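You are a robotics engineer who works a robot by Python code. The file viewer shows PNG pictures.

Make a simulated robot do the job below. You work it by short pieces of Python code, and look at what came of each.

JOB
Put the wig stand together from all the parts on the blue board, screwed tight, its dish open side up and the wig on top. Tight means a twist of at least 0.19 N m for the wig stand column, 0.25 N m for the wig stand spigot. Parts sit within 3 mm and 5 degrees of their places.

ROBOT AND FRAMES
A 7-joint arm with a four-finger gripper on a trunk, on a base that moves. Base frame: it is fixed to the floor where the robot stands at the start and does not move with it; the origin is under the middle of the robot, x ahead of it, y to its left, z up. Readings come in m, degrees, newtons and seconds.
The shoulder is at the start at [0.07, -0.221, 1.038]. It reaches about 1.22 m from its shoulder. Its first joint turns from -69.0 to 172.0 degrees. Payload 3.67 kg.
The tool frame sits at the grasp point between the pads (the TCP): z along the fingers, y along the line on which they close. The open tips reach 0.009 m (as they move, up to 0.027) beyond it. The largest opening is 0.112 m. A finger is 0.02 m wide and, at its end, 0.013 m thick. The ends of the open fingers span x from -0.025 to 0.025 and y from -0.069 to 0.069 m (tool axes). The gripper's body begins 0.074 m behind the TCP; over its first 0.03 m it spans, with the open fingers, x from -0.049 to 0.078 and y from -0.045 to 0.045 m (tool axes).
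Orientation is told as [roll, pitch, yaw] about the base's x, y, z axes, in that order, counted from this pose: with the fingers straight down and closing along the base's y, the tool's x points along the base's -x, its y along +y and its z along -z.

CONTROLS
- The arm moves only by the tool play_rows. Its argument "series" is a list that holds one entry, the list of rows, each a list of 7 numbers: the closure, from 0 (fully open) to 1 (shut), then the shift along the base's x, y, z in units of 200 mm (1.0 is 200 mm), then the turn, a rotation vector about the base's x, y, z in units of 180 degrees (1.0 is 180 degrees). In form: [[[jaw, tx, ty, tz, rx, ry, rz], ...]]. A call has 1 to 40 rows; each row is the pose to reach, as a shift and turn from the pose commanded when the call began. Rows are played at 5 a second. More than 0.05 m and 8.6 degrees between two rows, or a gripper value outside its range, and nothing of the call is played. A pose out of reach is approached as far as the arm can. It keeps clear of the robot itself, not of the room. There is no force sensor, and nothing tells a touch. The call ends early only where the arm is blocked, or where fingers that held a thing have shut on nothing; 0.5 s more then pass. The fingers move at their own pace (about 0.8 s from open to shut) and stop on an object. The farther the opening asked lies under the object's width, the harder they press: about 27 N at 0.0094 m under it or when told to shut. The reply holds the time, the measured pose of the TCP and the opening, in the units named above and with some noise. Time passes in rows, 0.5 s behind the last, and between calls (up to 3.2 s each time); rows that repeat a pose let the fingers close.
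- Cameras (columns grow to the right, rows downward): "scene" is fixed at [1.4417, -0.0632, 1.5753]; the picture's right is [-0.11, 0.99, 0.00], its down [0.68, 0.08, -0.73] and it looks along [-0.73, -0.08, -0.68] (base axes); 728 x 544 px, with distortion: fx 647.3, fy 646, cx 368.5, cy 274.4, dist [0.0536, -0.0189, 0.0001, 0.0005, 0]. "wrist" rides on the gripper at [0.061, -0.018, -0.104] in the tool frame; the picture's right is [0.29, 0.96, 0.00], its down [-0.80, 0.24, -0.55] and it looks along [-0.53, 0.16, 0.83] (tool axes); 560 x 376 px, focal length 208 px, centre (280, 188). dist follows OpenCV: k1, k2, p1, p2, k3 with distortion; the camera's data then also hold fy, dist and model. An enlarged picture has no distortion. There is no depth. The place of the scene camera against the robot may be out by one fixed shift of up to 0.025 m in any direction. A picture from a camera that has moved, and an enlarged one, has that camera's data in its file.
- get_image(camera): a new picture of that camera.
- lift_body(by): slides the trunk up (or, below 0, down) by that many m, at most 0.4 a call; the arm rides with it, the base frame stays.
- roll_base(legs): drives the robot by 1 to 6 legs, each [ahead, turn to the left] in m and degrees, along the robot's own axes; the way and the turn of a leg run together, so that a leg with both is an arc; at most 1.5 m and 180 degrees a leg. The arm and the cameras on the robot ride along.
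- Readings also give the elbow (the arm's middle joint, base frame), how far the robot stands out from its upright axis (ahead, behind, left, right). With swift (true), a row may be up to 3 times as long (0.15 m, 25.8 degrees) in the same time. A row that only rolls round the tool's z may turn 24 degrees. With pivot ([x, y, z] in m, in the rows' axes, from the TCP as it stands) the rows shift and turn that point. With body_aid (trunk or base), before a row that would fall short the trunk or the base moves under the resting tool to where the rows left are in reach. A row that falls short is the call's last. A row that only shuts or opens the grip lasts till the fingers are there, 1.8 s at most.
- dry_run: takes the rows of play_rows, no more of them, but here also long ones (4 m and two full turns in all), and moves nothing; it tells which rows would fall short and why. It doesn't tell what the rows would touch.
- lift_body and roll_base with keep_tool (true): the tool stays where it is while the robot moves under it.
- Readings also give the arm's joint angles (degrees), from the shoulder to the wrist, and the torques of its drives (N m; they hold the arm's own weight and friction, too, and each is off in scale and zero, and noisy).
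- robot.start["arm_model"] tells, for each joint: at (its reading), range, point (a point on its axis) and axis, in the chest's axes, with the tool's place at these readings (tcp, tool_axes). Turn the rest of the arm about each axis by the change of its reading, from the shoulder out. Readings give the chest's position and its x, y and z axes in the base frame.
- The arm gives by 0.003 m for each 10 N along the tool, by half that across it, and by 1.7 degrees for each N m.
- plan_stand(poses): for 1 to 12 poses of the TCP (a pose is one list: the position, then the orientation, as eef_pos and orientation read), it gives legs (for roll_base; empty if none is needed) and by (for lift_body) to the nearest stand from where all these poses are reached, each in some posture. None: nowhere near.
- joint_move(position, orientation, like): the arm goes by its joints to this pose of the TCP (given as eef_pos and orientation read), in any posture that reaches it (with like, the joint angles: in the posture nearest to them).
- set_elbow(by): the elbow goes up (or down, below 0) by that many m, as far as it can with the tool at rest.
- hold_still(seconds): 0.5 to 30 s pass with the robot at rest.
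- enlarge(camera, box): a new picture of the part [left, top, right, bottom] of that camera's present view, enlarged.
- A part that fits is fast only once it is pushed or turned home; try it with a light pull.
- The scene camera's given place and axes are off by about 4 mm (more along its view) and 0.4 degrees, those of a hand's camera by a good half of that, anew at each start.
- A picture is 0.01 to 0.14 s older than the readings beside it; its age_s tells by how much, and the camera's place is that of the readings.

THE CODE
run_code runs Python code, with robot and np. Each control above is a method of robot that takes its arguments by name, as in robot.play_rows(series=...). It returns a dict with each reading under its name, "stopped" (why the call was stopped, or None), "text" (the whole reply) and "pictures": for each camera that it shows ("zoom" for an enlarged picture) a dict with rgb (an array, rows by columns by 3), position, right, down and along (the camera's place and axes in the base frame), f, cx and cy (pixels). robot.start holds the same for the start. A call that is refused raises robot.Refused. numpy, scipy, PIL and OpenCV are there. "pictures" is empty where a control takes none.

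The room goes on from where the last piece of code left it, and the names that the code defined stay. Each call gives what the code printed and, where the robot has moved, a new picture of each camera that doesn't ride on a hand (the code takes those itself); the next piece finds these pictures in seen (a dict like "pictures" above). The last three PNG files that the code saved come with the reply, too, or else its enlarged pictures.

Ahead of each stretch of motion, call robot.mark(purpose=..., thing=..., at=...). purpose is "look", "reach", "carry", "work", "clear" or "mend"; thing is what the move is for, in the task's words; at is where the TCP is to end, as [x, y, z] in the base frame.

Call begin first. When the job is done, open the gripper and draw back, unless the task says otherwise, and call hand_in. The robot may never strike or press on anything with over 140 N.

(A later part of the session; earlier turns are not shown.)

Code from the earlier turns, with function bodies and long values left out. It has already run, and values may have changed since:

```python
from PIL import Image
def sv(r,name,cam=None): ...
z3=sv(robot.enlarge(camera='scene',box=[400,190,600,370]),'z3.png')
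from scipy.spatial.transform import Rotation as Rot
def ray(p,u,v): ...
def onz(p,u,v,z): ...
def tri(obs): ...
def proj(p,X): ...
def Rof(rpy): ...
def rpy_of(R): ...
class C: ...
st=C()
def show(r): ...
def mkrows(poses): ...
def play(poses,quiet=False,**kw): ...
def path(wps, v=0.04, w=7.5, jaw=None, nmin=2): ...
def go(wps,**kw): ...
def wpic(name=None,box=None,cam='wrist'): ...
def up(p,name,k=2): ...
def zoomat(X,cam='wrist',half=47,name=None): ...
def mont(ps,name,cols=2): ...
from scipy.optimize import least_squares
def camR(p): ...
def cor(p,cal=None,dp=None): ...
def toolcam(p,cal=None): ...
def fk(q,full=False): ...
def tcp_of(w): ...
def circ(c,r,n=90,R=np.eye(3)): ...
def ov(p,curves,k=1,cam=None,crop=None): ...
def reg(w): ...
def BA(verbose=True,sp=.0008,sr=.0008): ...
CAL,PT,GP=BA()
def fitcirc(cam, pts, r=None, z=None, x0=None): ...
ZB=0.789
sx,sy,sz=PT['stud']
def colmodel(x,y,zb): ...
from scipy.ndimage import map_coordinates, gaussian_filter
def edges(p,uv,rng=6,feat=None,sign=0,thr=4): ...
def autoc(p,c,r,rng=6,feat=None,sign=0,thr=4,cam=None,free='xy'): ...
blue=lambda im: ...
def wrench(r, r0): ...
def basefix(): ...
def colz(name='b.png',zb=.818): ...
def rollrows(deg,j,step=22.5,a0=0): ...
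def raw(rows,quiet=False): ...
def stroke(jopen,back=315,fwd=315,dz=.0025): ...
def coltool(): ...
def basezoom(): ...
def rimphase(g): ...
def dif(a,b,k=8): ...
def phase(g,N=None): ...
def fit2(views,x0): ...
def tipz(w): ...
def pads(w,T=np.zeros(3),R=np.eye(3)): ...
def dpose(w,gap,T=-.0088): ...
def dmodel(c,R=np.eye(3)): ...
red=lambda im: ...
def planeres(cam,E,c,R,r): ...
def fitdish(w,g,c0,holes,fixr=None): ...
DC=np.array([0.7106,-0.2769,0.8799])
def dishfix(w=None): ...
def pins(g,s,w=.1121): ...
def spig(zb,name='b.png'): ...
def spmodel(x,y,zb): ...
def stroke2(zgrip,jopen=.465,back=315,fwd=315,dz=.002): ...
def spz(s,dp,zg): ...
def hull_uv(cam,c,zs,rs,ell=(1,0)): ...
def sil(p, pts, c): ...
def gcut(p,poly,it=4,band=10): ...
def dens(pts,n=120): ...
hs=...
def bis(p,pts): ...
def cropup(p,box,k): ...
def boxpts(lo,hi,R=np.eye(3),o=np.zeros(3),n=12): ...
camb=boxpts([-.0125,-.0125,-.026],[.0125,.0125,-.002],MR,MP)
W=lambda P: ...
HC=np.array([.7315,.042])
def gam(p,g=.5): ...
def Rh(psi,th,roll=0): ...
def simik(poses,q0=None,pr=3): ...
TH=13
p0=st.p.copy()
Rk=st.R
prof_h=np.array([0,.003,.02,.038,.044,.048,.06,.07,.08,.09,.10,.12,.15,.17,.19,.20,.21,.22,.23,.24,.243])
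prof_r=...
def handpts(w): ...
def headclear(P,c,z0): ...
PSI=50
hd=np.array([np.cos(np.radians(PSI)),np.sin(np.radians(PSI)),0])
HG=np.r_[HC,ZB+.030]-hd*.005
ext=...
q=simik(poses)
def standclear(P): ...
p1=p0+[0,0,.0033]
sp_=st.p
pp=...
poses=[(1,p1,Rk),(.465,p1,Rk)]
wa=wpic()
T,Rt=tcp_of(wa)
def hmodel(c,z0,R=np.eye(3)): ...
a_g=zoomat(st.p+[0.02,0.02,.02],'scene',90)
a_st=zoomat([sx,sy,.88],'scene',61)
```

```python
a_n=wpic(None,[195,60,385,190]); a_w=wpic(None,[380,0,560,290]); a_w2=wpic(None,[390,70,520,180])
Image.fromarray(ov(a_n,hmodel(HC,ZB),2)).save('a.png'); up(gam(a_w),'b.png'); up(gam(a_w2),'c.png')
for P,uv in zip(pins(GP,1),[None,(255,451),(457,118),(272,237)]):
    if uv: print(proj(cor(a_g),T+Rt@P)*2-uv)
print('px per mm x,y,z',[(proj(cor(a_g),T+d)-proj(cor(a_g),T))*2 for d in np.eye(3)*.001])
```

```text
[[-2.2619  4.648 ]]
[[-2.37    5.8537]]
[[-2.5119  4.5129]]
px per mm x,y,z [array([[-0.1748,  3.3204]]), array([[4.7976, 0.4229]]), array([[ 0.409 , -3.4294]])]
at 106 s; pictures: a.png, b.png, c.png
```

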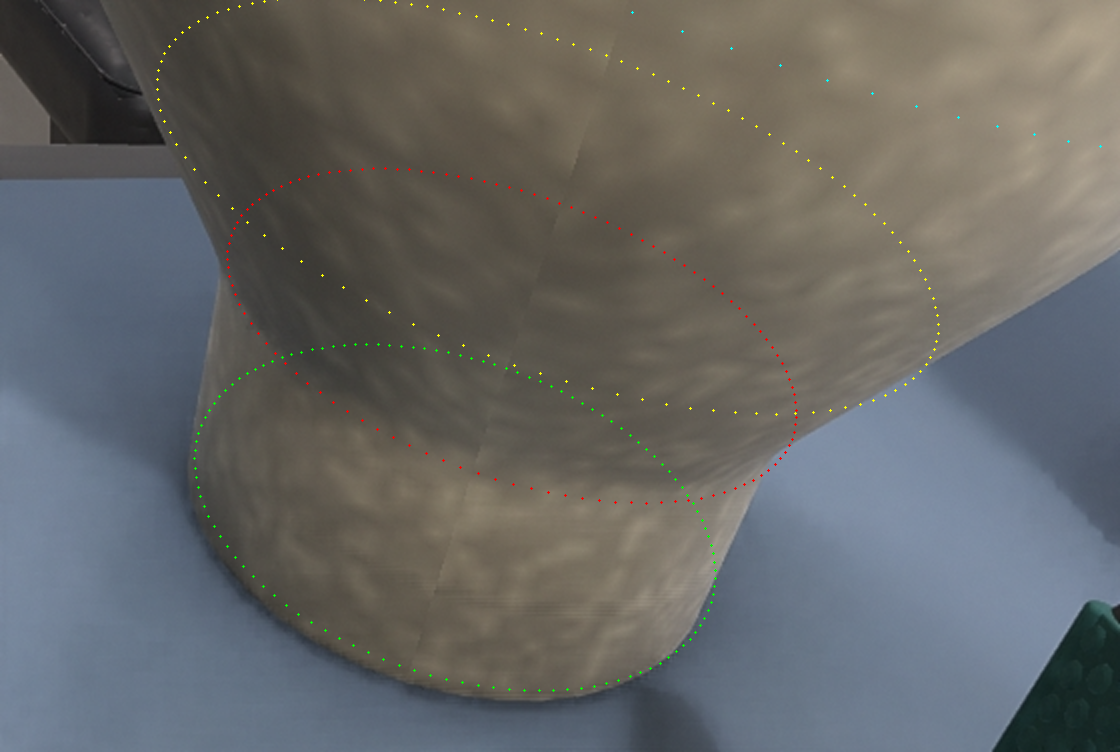

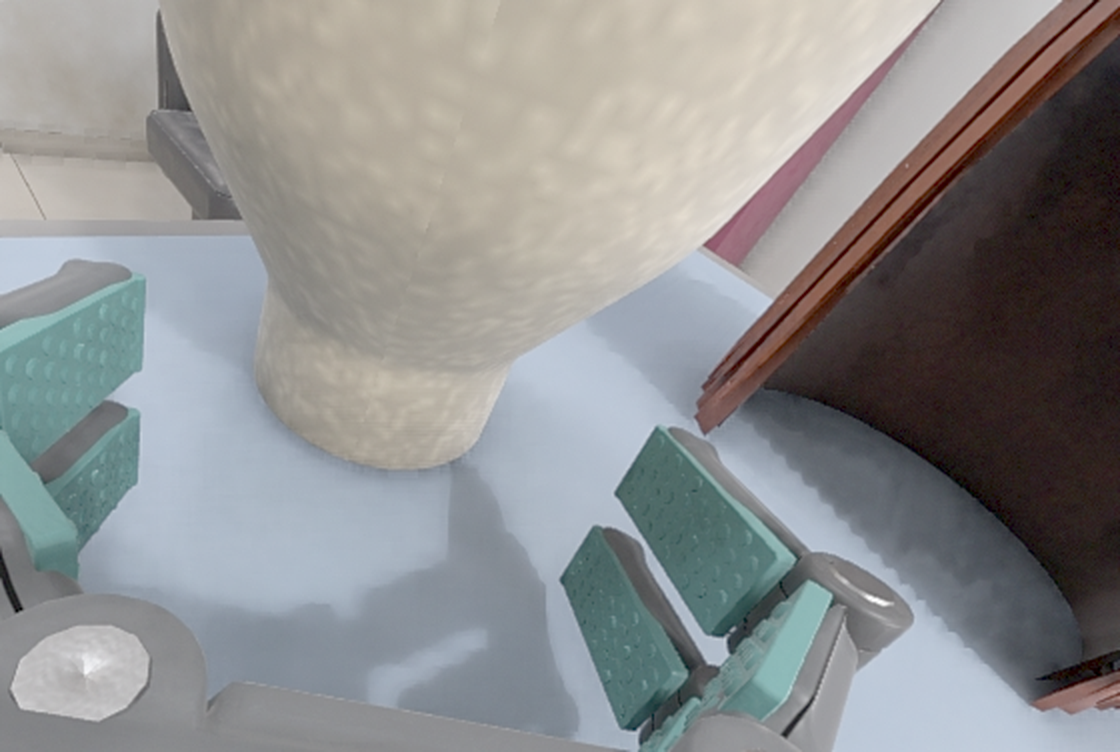

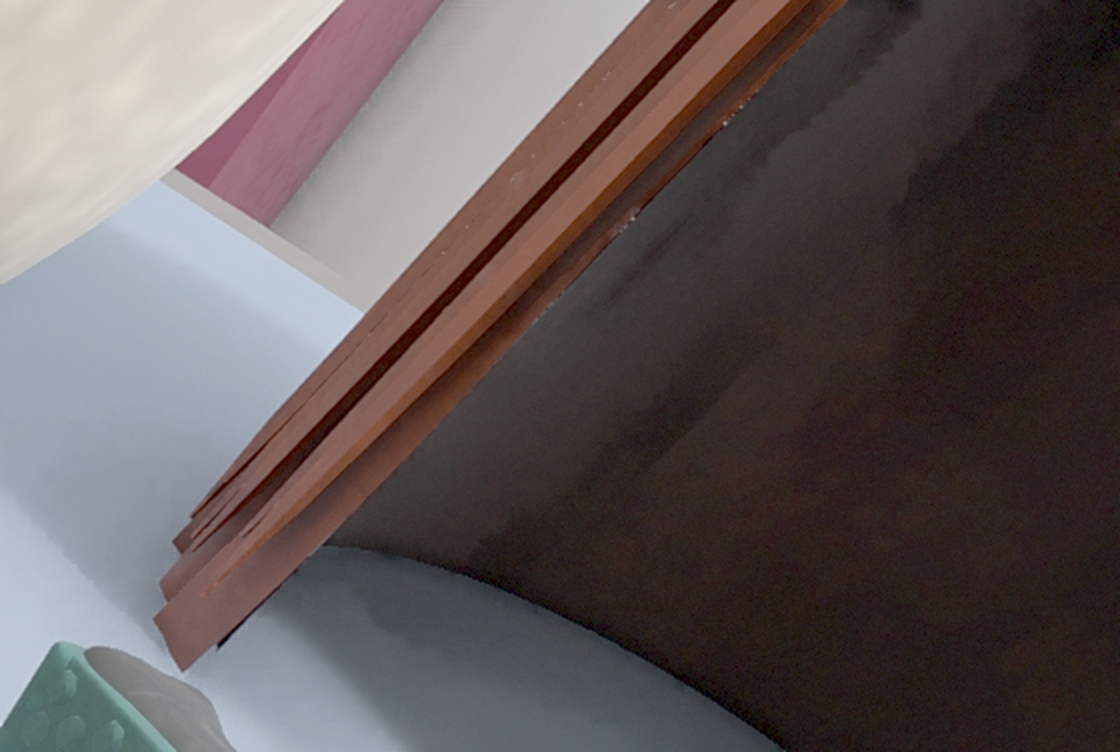

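```python
lat=np.array([-hd[1],hd[0],0]); HG2=HG-hd*.001+lat*.0002
robot.mark(purpose='reach',thing='wig stand head',at=list(HG2))
r=play(path([(HG2-hd*.045+[0,0,.001],None),(HG2,None)],v=.018)+[(1,HG2,st.R)])
wb=wpic(); reg(wb); T,Rt=tcp_of(wb); print(T,st.p)
b_g=wpic(None,[390,185,590,365],'scene')
Image.fromarray(ov(wb,hmodel(HC,ZB),2)).save('a.png'); Image.fromarray(ov(b_g,hmodel(HC,ZB)+[circ([*HC,ZB+.15],.082,120),circ([*HC,ZB+.22],.058,120)],2)).save('b.png')
```

```text
t 108.9 pos [0.7271, 0.0382, 0.818] ori [-1.4, 77.1, -131.8] open 0.0903 stop None
  q [72.5, 47.3, 89.2, 121.6, 1.7, 26.2, 75.5] tau [28.63, 5.14, 15.95, 8.17, -0.9, -0.55, -0.18] elbow [0.4319, -0.579, 0.9229] chest [0.0011, -0.0005, 1.0384]
[0.7276 0.0389 0.8166] [0.7275 0.0375 0.819 ]
at 109 s; pictures: scene, a.png, b.png
```

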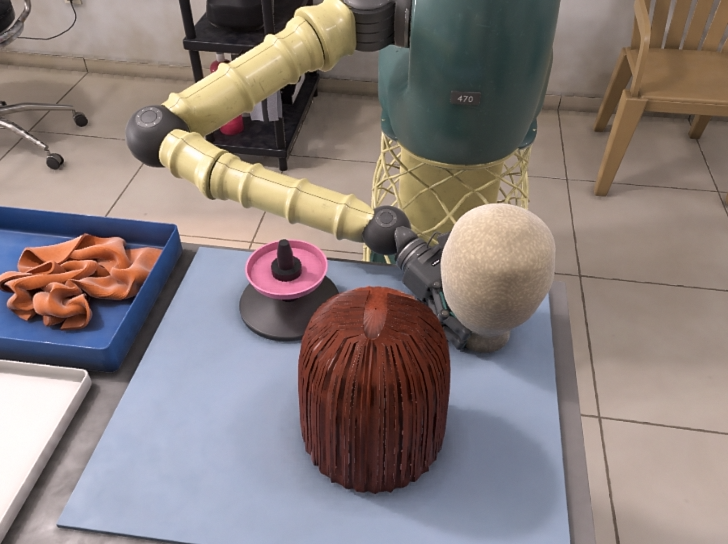

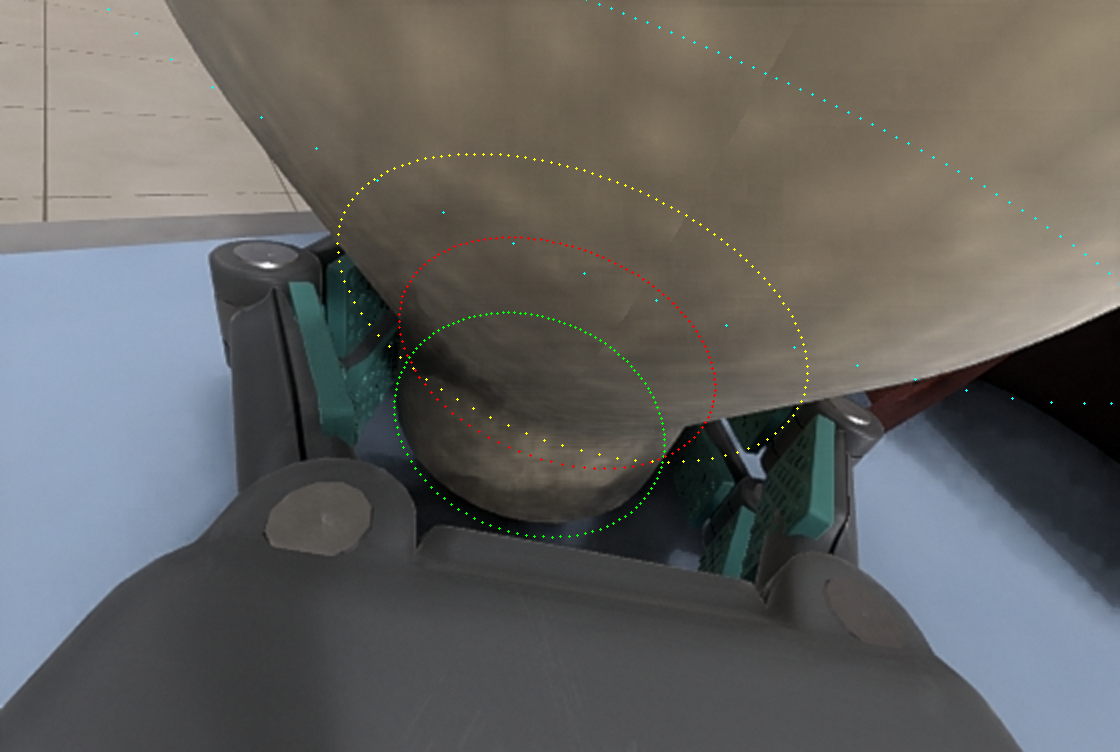

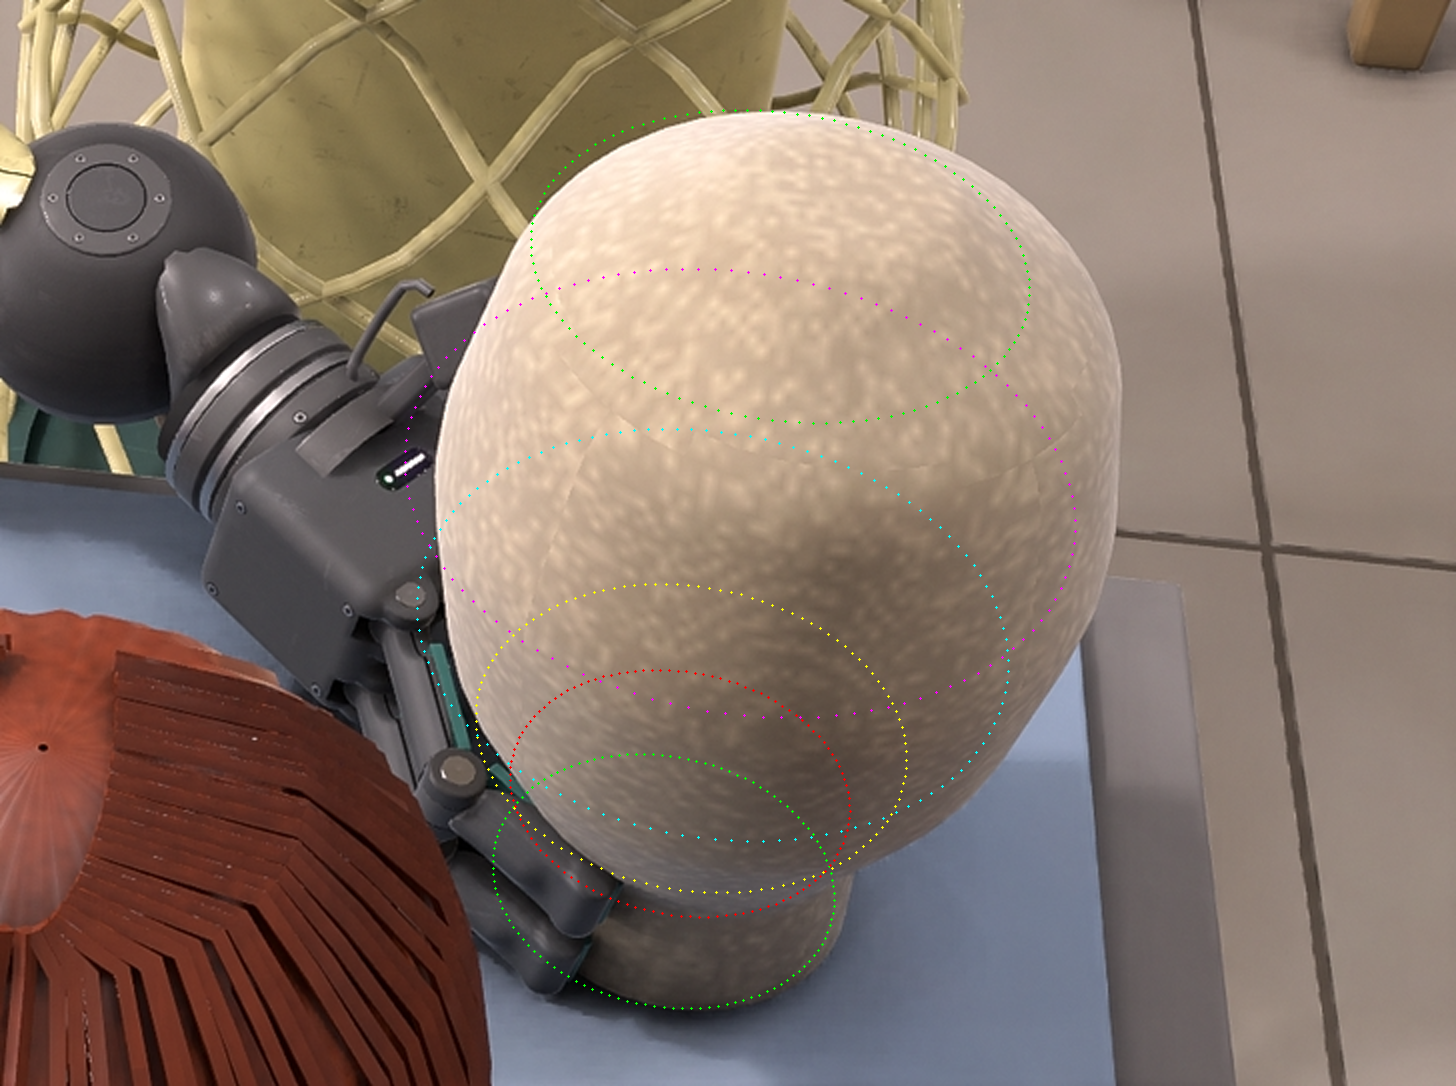

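```python
def silres(cam,pts,c,R,ph,pr):
    o=(cam['position']-c)@R; D=np.array([ray(cam,u,v)[1] for u,v in pts])@R
    hh=np.linspace(ph[0],ph[-1],245); rr=np.interp(hh,ph,pr)
    t0=-(o[:2]@D[:,:2].T)/(D[:,:2]**2).sum(1); t=t0[:,None]+np.linspace(-.25,.25,401); P=o+t[...,None]*D[:,None,:]
    return map_coordinates(SDF,[(P[...,2]+.3)*2000,np.hypot(P[...,0],P[...,1])*2000],order=1,mode='nearest').min(1)*1000
from scipy.ndimage import distance_transform_edt as edt
def mksdf(ph,pr):
    h=np.arange(1800)/2000-.3; r=np.arange(700)/2000; m=r[None,:]<np.interp(h,ph,pr,-1,-1)[:,None]
    return gaussian_filter((edt(~m)-edt(m))/2000,1.5)
SDF=mksdf(prof_h,prof_r)
def fitpose(views,c0,t0=(0,0),prior=None):
    def f(x):
        R=Rot.from_rotvec([x[3],x[4],0]).as_matrix(); res=[silres(cam,pts,x[:3],R,prof_h,prof_r) for cam,pts in views]
        return np.concatenate(res)
    s=least_squares(f,np.r_[c0,t0],x_scale=[1e-3]*3+[1e-2]*2,diff_step=None,jac=lambda x:np.array([(f(x+d)-f(x-d))/(2*d.sum()) for d in np.diag([3e-4]*3+[2e-3]*2)]).T,loss='soft_l1',f_scale=.7)
    print('c',s.x[:3],'tilt',np.degrees(s.x[3:]),'res',np.round(np.abs(s.fun).mean(),2),np.round(np.abs(s.fun).max(),2)); return s.x[:3],Rot.from_rotvec([s.x[3],s.x[4],0]).as_matrix()
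an=np.array([(102,2),(145,100),(183,178),(221,275),(203,370),(188,470),(205,540),(280,613),(400,678),(520,701),(620,682),(690,630),(725,550),(770,463),(930,366),(1118,252)])/2
aw=np.array([(381,10),(402,80),(430,145),(790,192),(880,105),(975,8)])/2
fitpose([(cor(z3),hs[::8]),(cor(a_n),an),(cor(wa),aw)],[*HC,ZB])
g1=np.array([(436,500),(445,630),(490,745),(455,360),(520,228),(640,140),(790,112),(950,148),(1060,230),(1119,370),(1117,520),(1085,635),(1020,735),(940,822),(847,910),(815,968),(750,1003),(690,1010),(620,998)])/2
w1=np.array([(168,3),(235,110),(310,210),(380,298),(399,410),(420,465),(480,508),(545,523),(610,507),(665,455),(720,418),(860,386),(1000,352),(1110,316)])/2
hc,hR=fitpose([(cor(b_g),g1),(cor(wb),w1)],[*HC,ZB])
for h in(.015,.045): print((hc+hR[:,2]*h-T)@Rt)
print(tipz(.0903))
b_n=wpic('a.png',[100,110,450,310]); b_n2=wpic('b.png',[420,280,540,370],'scene'); up(gam(b_n,.6),'a.png'); up(gam(b_n2,.6),'b.png')
```

```text
c [0.7309 0.0422 0.7899] tilt [ 0.0751 -0.652 ] res 0.72 2.39
c [0.733  0.0447 0.7923] tilt [-1.8617  0.9791] res 0.78 2.23
[-0.0071  0.0003  0.0104]
[ 0.0223 -0.      0.0046]
0.018153354512750207
at 109 s; pictures: a.png, b.png
```

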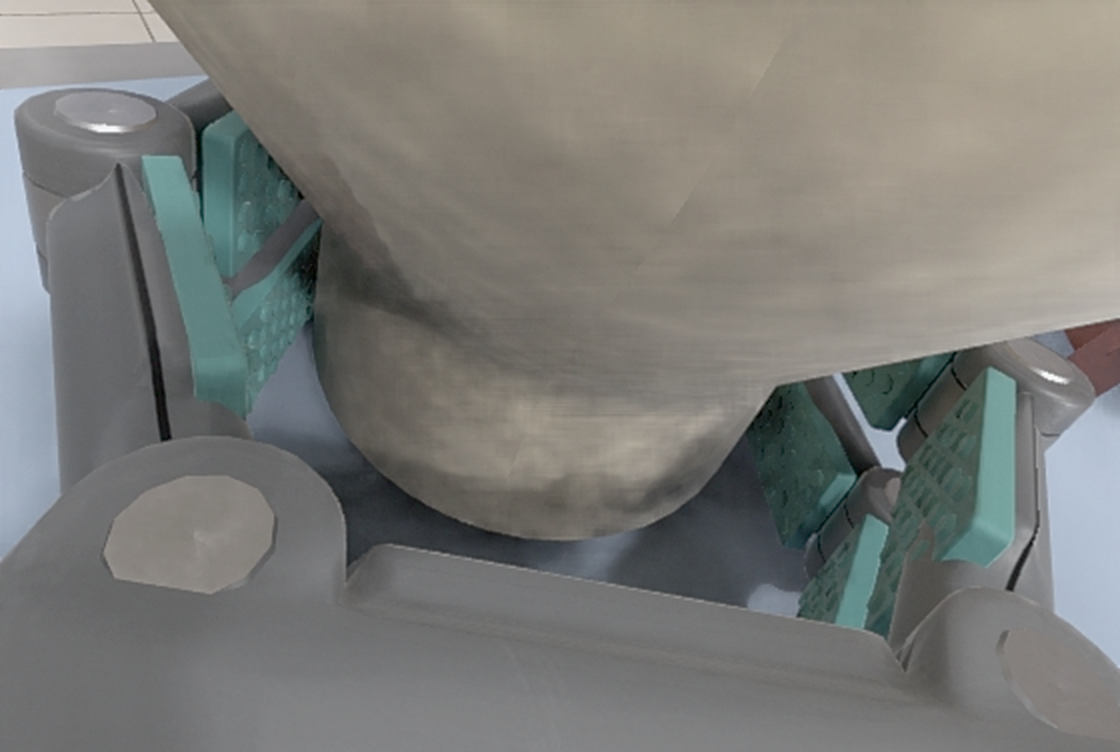

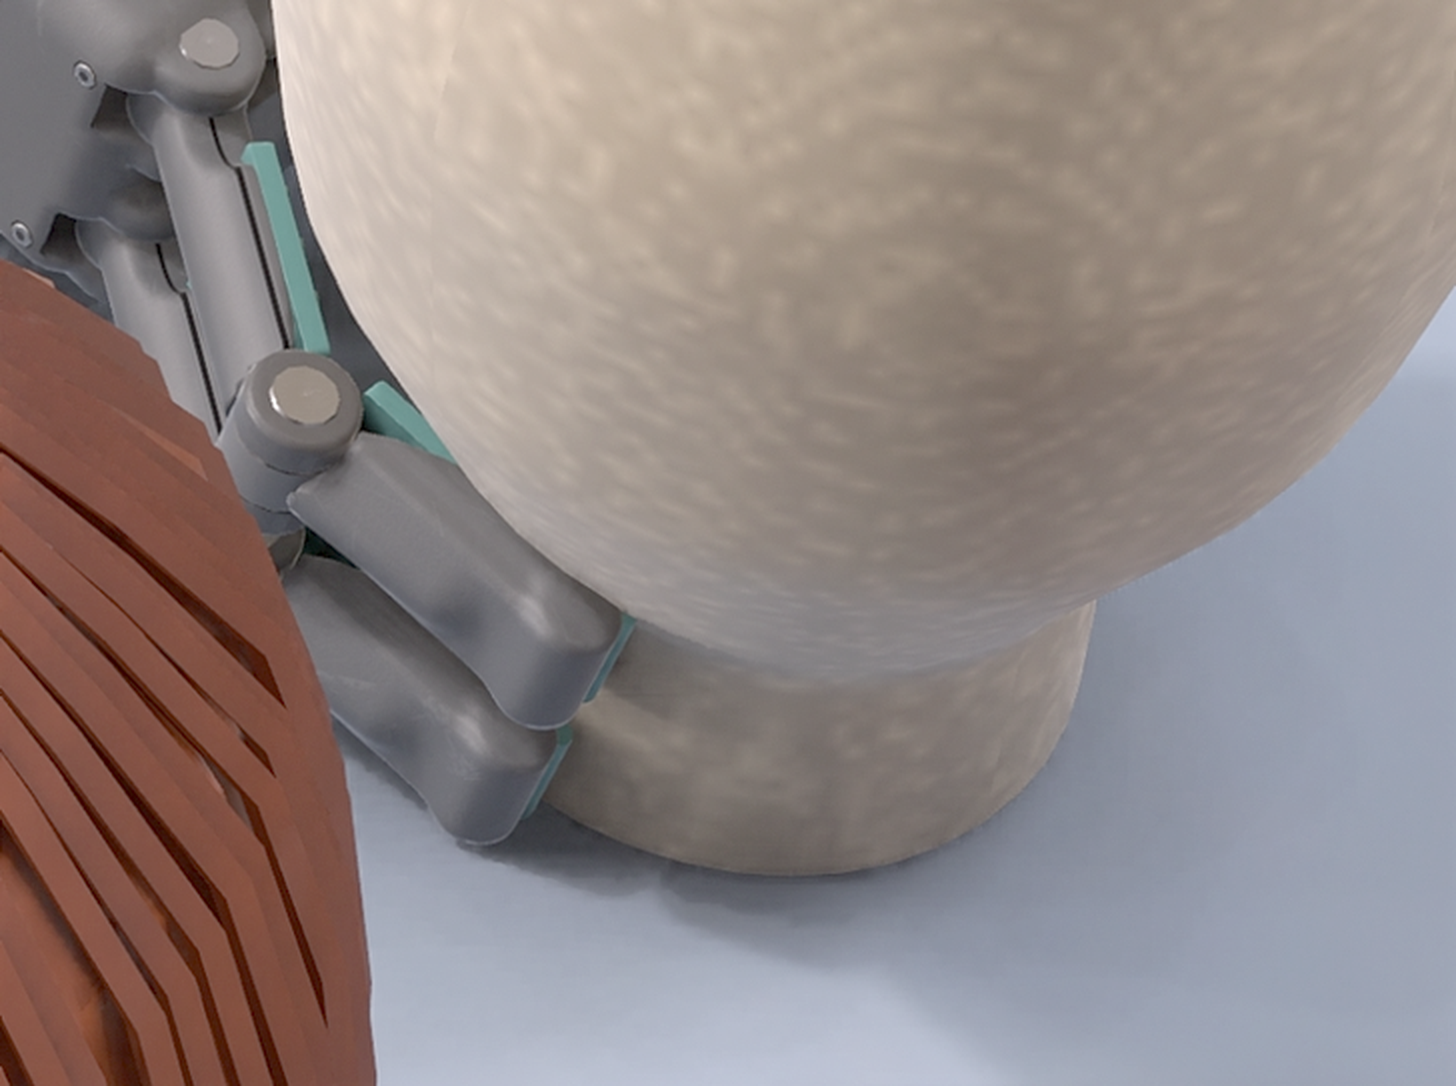

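```python
robot.mark(purpose='carry',thing='wig stand head',at=[sx-.006,sy-.002,.908])
pH=st.p.copy()
r=go([(pH+[0,0,.016],Rh(PSI,TH-2.5))],v=.012)
wc=wpic(); reg(wc); c_n=wpic(None,[100,110,450,310]); mont([gam(b_n,.6),gam(c_n,.6),dif(b_n,c_n,4)],'a.png')
```

```text
t 109.9 pos [0.727, 0.0366, 0.8362] ori [-1.1, 79.5, -131.2] open 0.0903 stop None
  q [71.1, 47.7, 91.7, 122.2, -0.6, 25.8, 76.5] tau [29.85, 5.67, 16.3, 8.52, -1.05, -0.47, -0.25] elbow [0.4258, -0.5818, 0.9194] chest [0.0012, -0.0005, 1.0385]
at 110 s; pictures: scene, a.png
```

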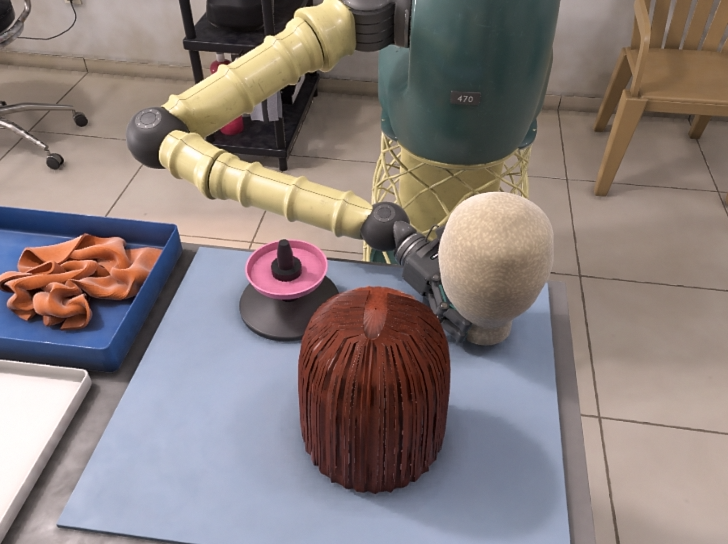

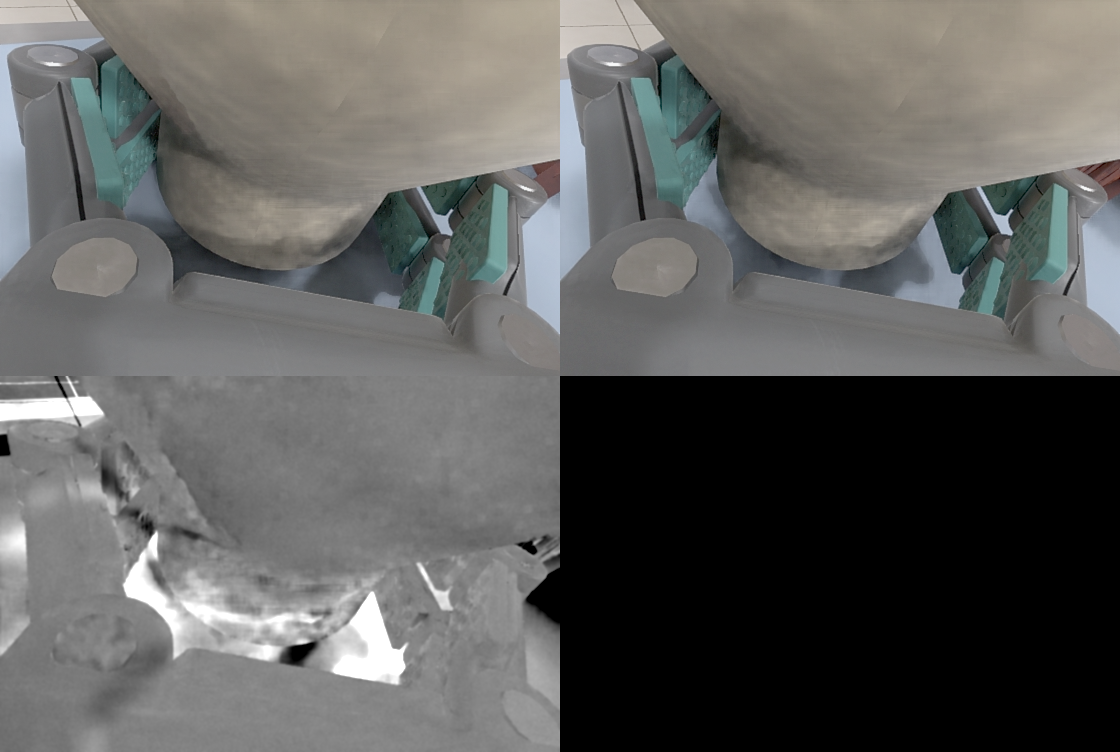

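```python
T,Rt=tcp_of(wb); hbt=(hc+[0,0,-.001]-T)@Rt; hRt=Rt.T@hR; print(hbt)
RP=Rh(18,TH-2.5); pHov=np.array([sx,sy,.939])-RP@hbt+[0,0,.001]
pp=path([(pH+[-.003,-.012,.07],Rh(48,TH-2.5)),([.708,-.11,.972],Rh(35,TH-2.5)),([.703,-.235,.984],Rh(22,TH-2.5)),(pHov,RP)],v=.028,w=5)
print(len(pp),robot.dry_run(series=[mkrows(pp)])['text']); simik(pp)
print([ (round(np.hypot(*((p+R@hbt)[:2]-[.937,-.11]))-.182,3),round(standclear(np.vstack([p+handpts(.09)@R.T,circ(p+R@hbt,.046),[p+R@hbt]])),3)) for j,p,R in pp])
r=play(pp)
wd=wpic(); reg(wd); T,Rt=tcp_of(wd); print(T,st.p); d_n=wpic(None,[100,110,450,310])
d_g=zoomat([sx,sy,1.02],'scene',140); d_g2=zoomat([sx,sy,.93],'scene',61)
hb=T+Rt@hbt; hRn=Rt@hRt; print(hb,hRn[:,2])
Image.fromarray(ov(wd,hmodel(hb[:2],hb[2],hRn)[:1]+dmodel(DC)[:1]+[circ([sx,sy,.798],.085,200)],2)).save('a.png')
Image.fromarray(ov(d_g,hmodel(hb[:2],hb[2],hRn)+[circ(hb+hRn[:,2]*.15,.082,120),circ(hb+hRn[:,2]*.22,.058,120)],2)).save('b.png'); Image.fromarray(ov(d_g2,hmodel(hb[:2],hb[2],hRn)[:1],2)).save('c.png')
```

```text
[-0.0228  0.0004  0.0134]
15 every row is in reach
0 [0.727 0.036 0.852] [ 73.  48.  91. 123.   1.  27.  76.] elbow [ 0.43 -0.58  0.93] wrist [ 0.59 -0.13  0.89]
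3 [0.72  0.002 0.919] [ 80.  52.  91. 128.   8.  33.  76.] elbow [ 0.42 -0.61  0.98] wrist [ 0.57 -0.15  0.96]
6 [ 0.711 -0.078  0.963] [ 84.  61.  92. 133.  13.  36.  76.] elbow [ 0.36 -0.66  1.01] wrist [ 0.54 -0.21  1.  ]
9 [ 0.706 -0.16   0.979] [ 85.  69.  92. 135.  14.  38.  77.] elbow [ 0.29 -0.69  1.02] wrist [ 0.52 -0.27  1.02]
12 [ 0.703 -0.243  0.983] [ 85.  77.  93. 136.  14.  40.  78.] elbow [ 0.23 -0.72  1.03] wrist [ 0.5  -0.32  1.02]
14 [ 0.702 -0.28   0.965] [ 83.  80.  92. 136.  10.  39.  80.] elbow [ 0.2  -0.73  1.03] wrist [ 0.49 -0.35  1.01]
[(np.float64(0.073), np.float64(0.109)), (np.float64(0.07), np.float64(0.114)), (np.float64(0.066), np.float64(0.109)), (np.float64(0.059), np.float64(0.103)), (np.float64(0.051), np.float64(0.098)), (np.float64(0.044), np.float64(0.095)), (np.float64(0.04), np.float64(0.083)), (np.float64(0.039), np.float64(0.075)), (np.float64(0.041), np.float64(0.061)), (np.float64(0.046), np.float64(0.041)), (np.float64(0.054), np.float64(0.031)), (np.float64(0.065), np.float64(0.029)), (np.float64(0.078), np.float64(0.026)), (np.float64(0.093), np.float64(0.017)), (np.float64(0.099), np.float64(0.01))]
t 114.0 pos [0.7011, -0.2782, 0.9646] ori [-1.6, 79.3, -163.6] open 0.0903 stop None
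  q [82.1, 79.4, 93.4, 136.1, 10.3, 39.3, 80.2] tau [20.11, 5.59, 14.45, 4.88, -1.59, -0.28, 0.01] elbow [0.1994, -0.725, 1.0261] chest [0.0004, -0.0002, 1.0423]
[ 0.7028 -0.2773  0.963 ] [ 0.702  -0.2799  0.9649]
[ 0.7115 -0.2748  0.9381] [-0.0075  0.0054  1.    ]
at 114 s; pictures: scene, a.png, b.png, c.png
```

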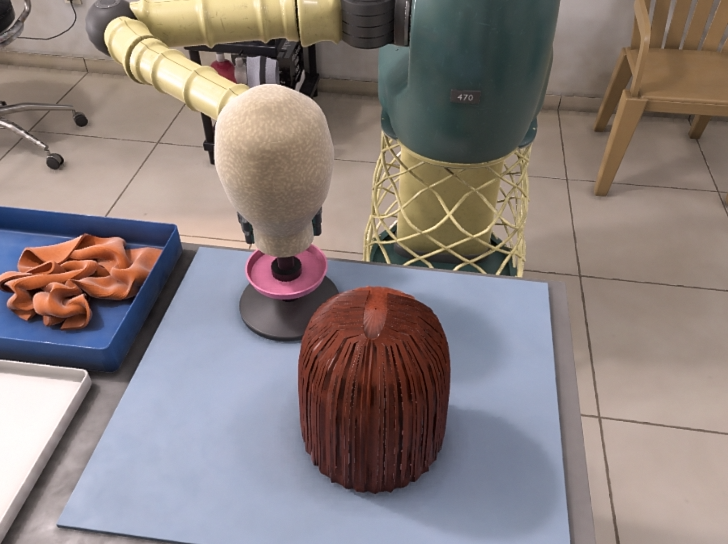

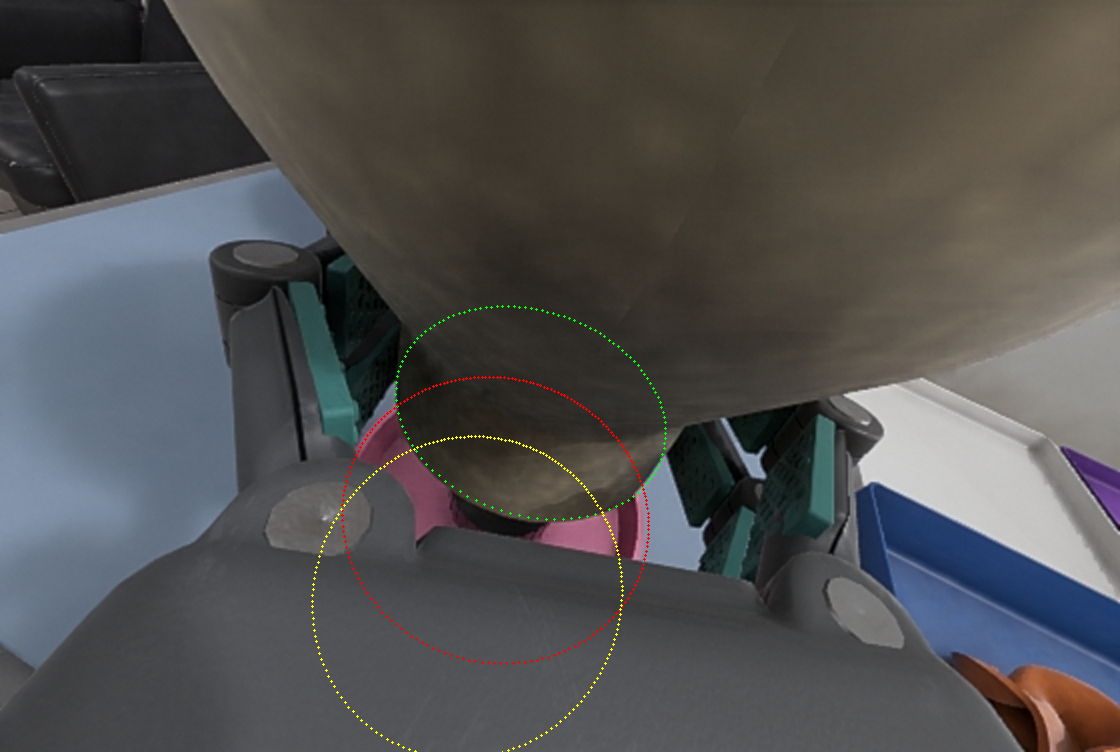

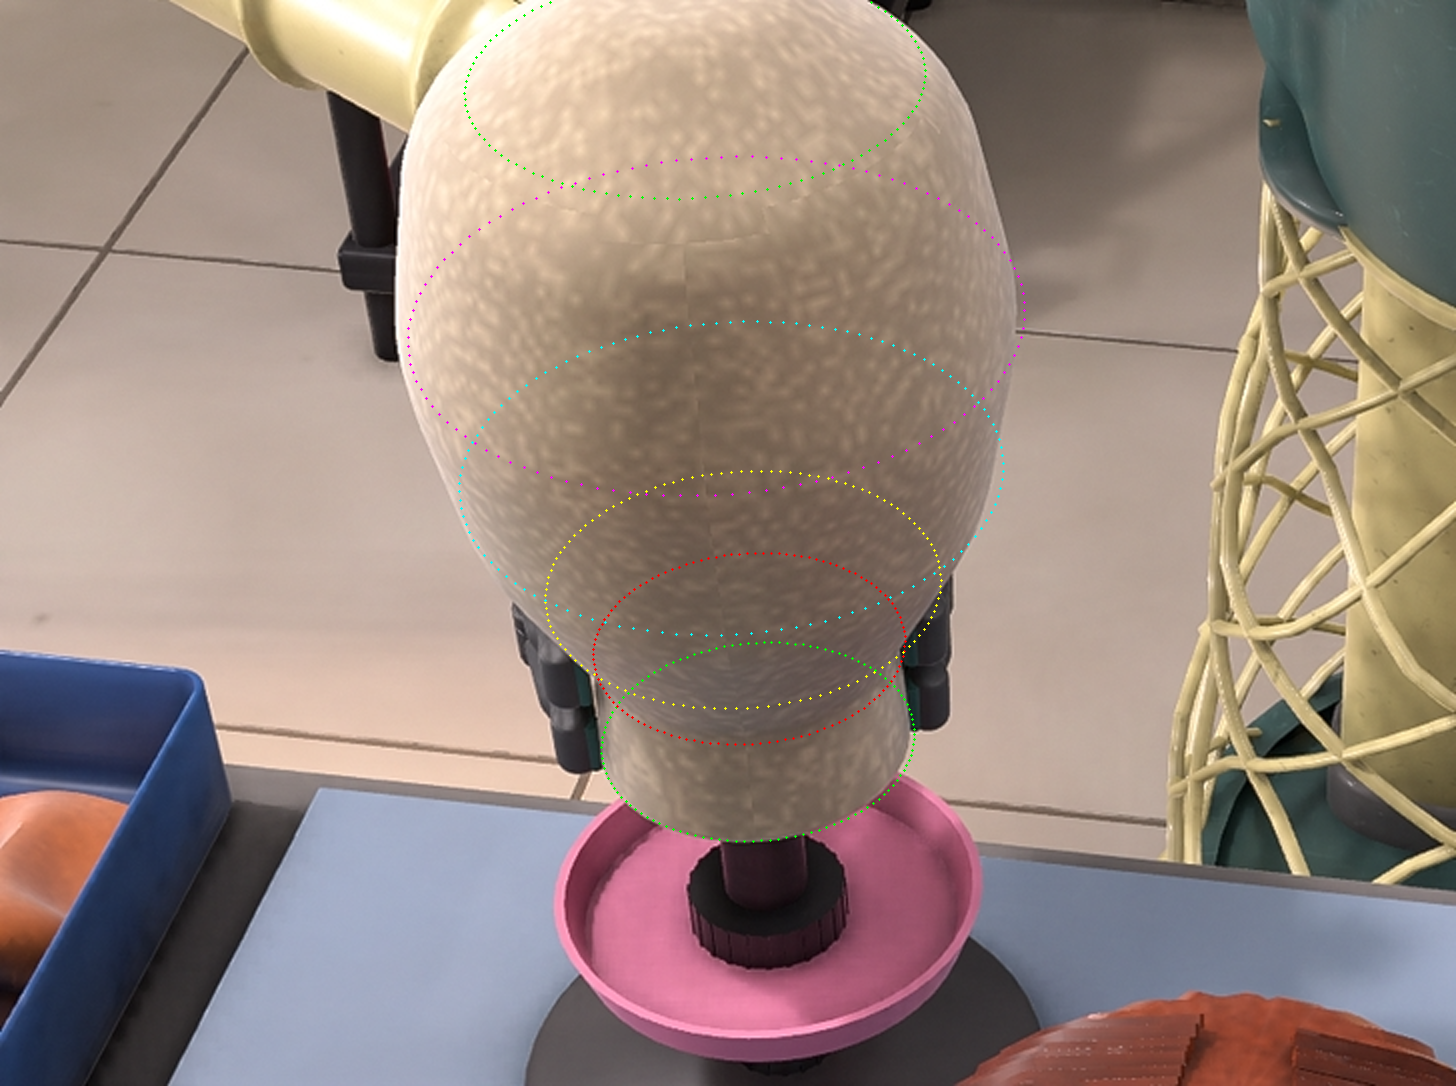

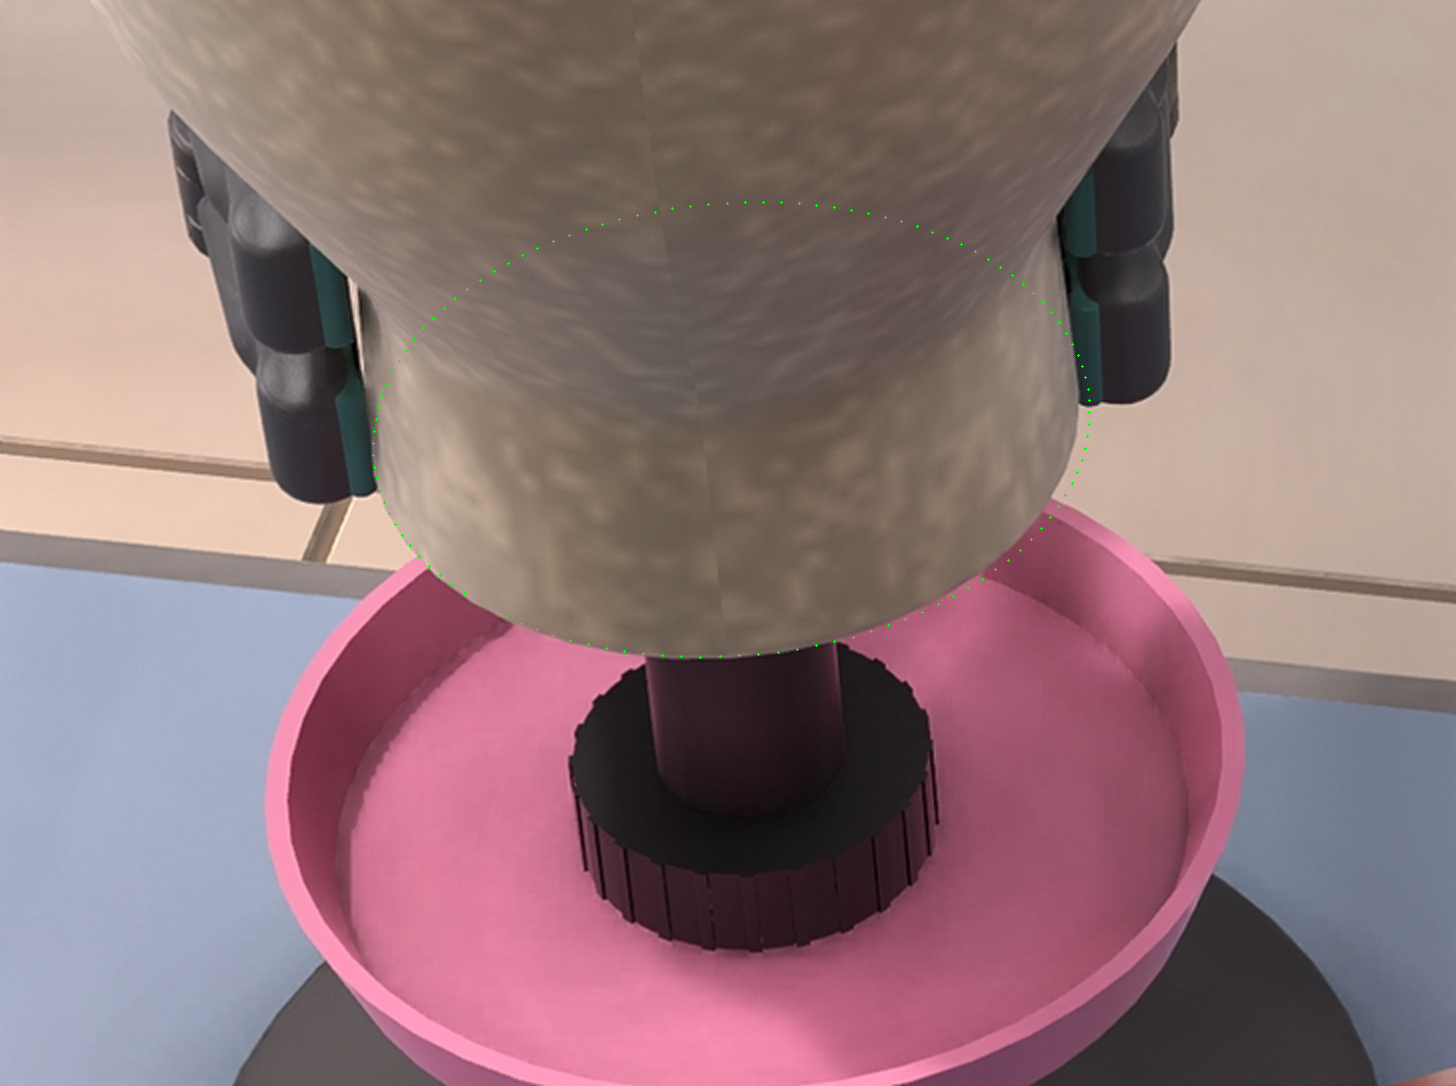

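```python
g2=np.array([(397,250),(405,370),(450,500),(500,590),(408,135),(460,55),(545,3),(870,3),(945,65),(980,150),(1016,310),(1000,470),(955,565)])/2
g3=np.array([(374,470),(410,548),(500,617),(600,648),(700,657),(830,641),(960,589),(1040,512),(1078,425),(360,310),(1060,240)])/2
xd,n,m=autoc(wd,DC,.06615,4,red,-1,6,free='xy'); print(xd,n,m)
dpd=np.r_[(DC-xd[:3])*.8,0,0,0]
hc2,hR2=fitpose([(cor(d_g),g2),(cor(d_g2),g3),(cor(wd,dp=dpd),w1)],hb)
corr=np.clip(np.r_[[sx,sy]-hc2[:2],0],-.003,.003); print(corr)
p0=st.p+corr
robot.mark(purpose='carry',thing='wig stand head',at=list(p0+[0,0,-.056]))
rd=st.last
r=play([(1,p0+[0,0,-z],st.R) for z in (.003,.008,.014,.021,.028,.034,.038)])
we=wpic(); reg(we); T,Rt=tcp_of(we); print(T,st.p,wrench(r,rd)); e_n=wpic(None,[100,110,450,310]); e_g=zoomat([sx,sy,.90],'scene',75)
mont([gam(d_n,.6),gam(e_n,.6)],'a.png'); Image.fromarray(ov(e_g,hmodel([sx,sy],.900)[:1]+dmodel(DC)[:1],2)).save('c.png')
```

```text
[ 0.7065 -0.2762  0.8799  0.0662] 16 0.4
c [ 0.7133 -0.2749  0.9403] tilt [ 0.1134 -0.0743] res 0.81 2.85
[-0.0025 -0.0026  0.    ]
t 115.7 pos [0.701, -0.2817, 0.9278] ori [-1.8, 79.6, -163.8] open 0.0903 stop None
  q [78.4, 79.5, 91.8, 135.6, 1.8, 38.4, 85.6] tau [19.0, 11.96, 13.49, 5.37, -1.28, 0.31, -0.23] elbow [0.1977, -0.7281, 1.0148] chest [0.0005, 0.0001, 1.0423]
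[ 0.7005 -0.2795  0.9258] [ 0.6995 -0.2825  0.9269] [10.8754 10.3042 -1.1816  0.2439 -0.5139 -0.9315]
at 116 s; pictures: scene, a.png, c.png
```

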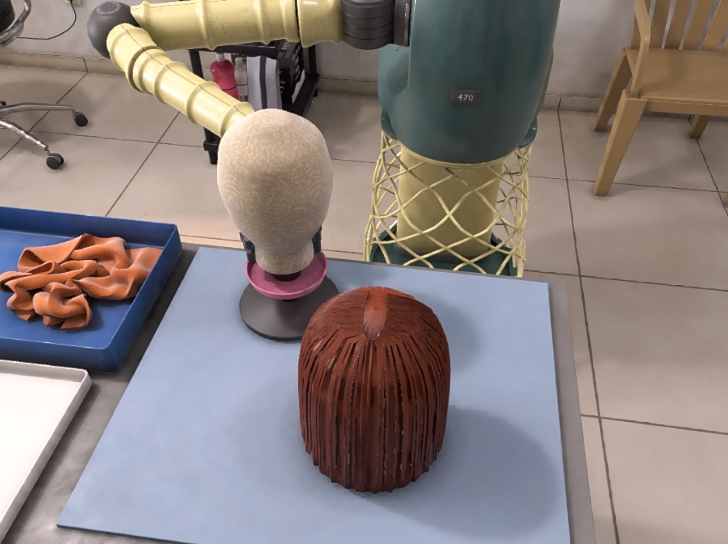

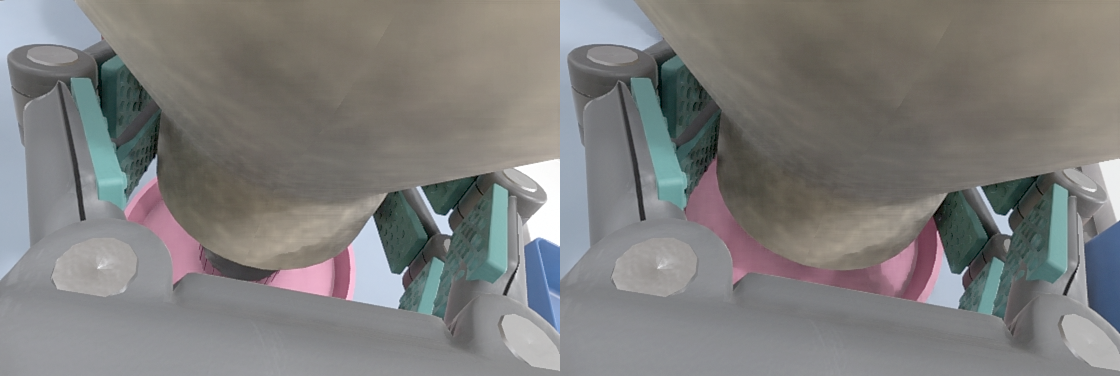

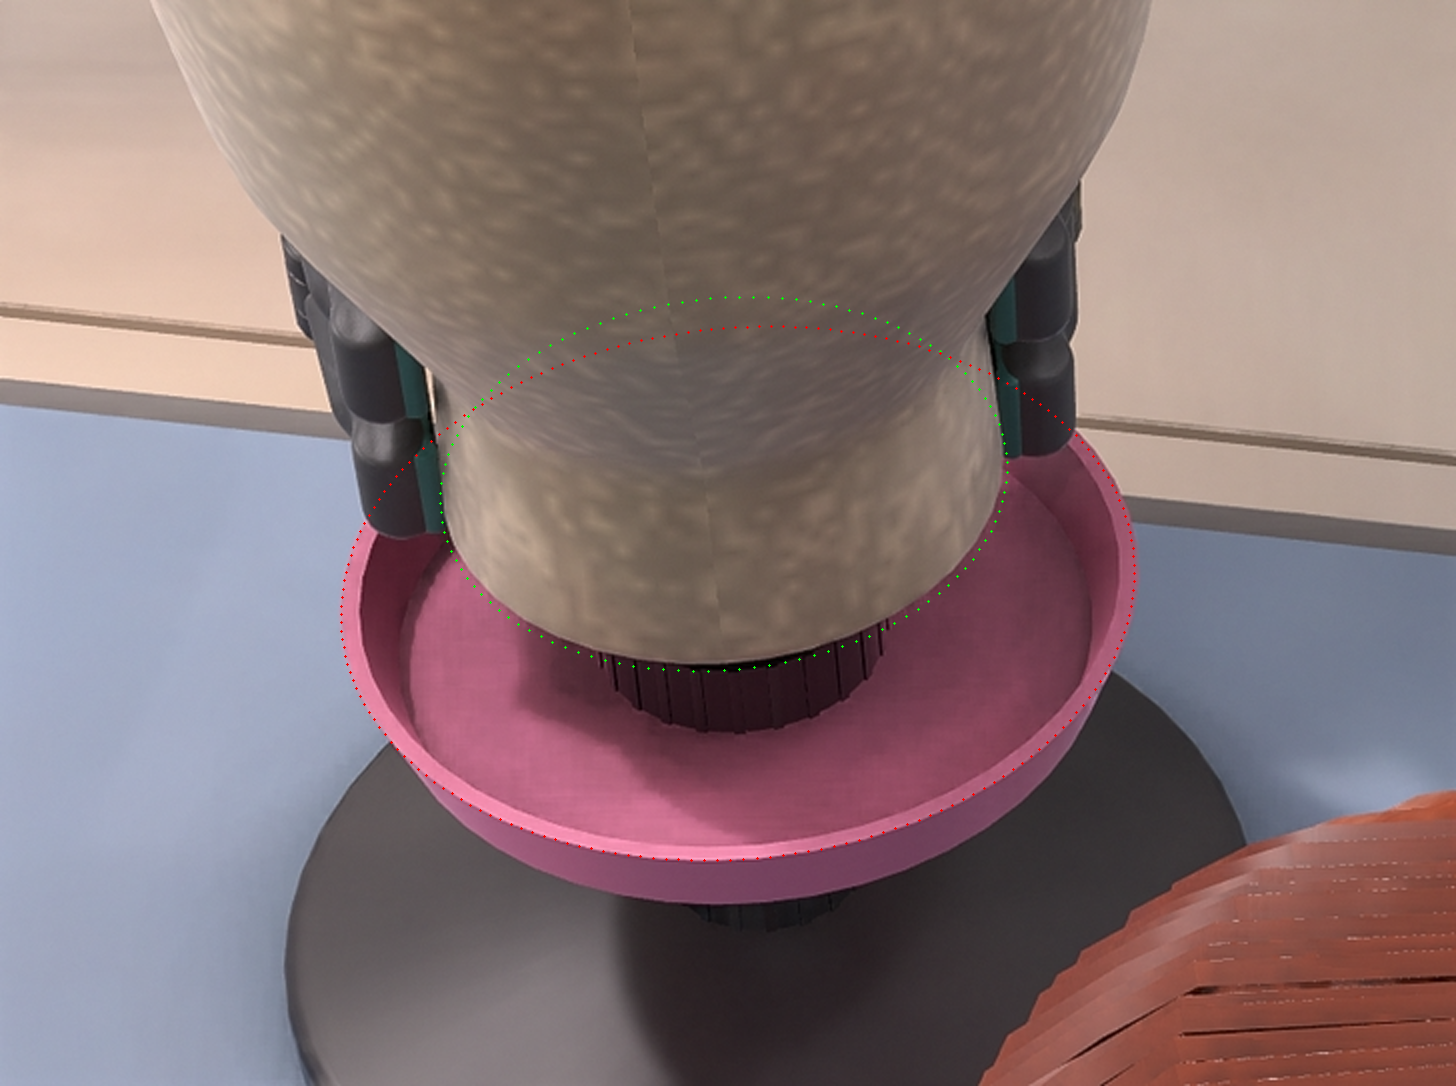

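```python
p0=st.p+[.0008,.0007,0]
robot.mark(purpose='work',thing='wig stand head',at=list(p0+[0,0,-.02]))
r=play([(1,p0+[0,0,-z],st.R) for z in (.004,.010,.016,.020,.0225)])
def headlook(zb):
    w=wpic(); reg(w); T,Rt=tcp_of(w); print(T,st.p,'head bottom',T+Rt@hbt,wrench(st.last,rd)); n=wpic(None,[100,110,450,310]); g=zoomat([sx,sy,.90],'scene',75)
    mont([gam(d_n,.6),gam(n,.6)],'a.png'); Image.fromarray(ov(g,hmodel([sx,sy],zb)[:1]+dmodel(DC)[:1],2)).save('c.png'); return w,n,g
wf,f_n,f_g=headlook(.882)
```

```text
t 117.1 pos [0.7005, -0.2807, 0.9079] ori [-0.7, 79.7, -162.6] open 0.0903 stop None
  q [76.7, 79.0, 90.9, 135.0, -2.2, 38.3, 87.8] tau [13.19, 10.81, 8.77, 5.84, 0.14, 0.16, -0.33] elbow [0.2007, -0.7238, 1.0121] chest [-0.0003, -0.0007, 1.0419]
[ 0.7022 -0.2794  0.9075] [ 0.7003 -0.2818  0.9044] head bottom [ 0.711  -0.277   0.8826] [11.5814  7.8317  5.1716  0.7065 -1.4155 -0.5936]
at 117 s; pictures: scene, a.png, c.png
```

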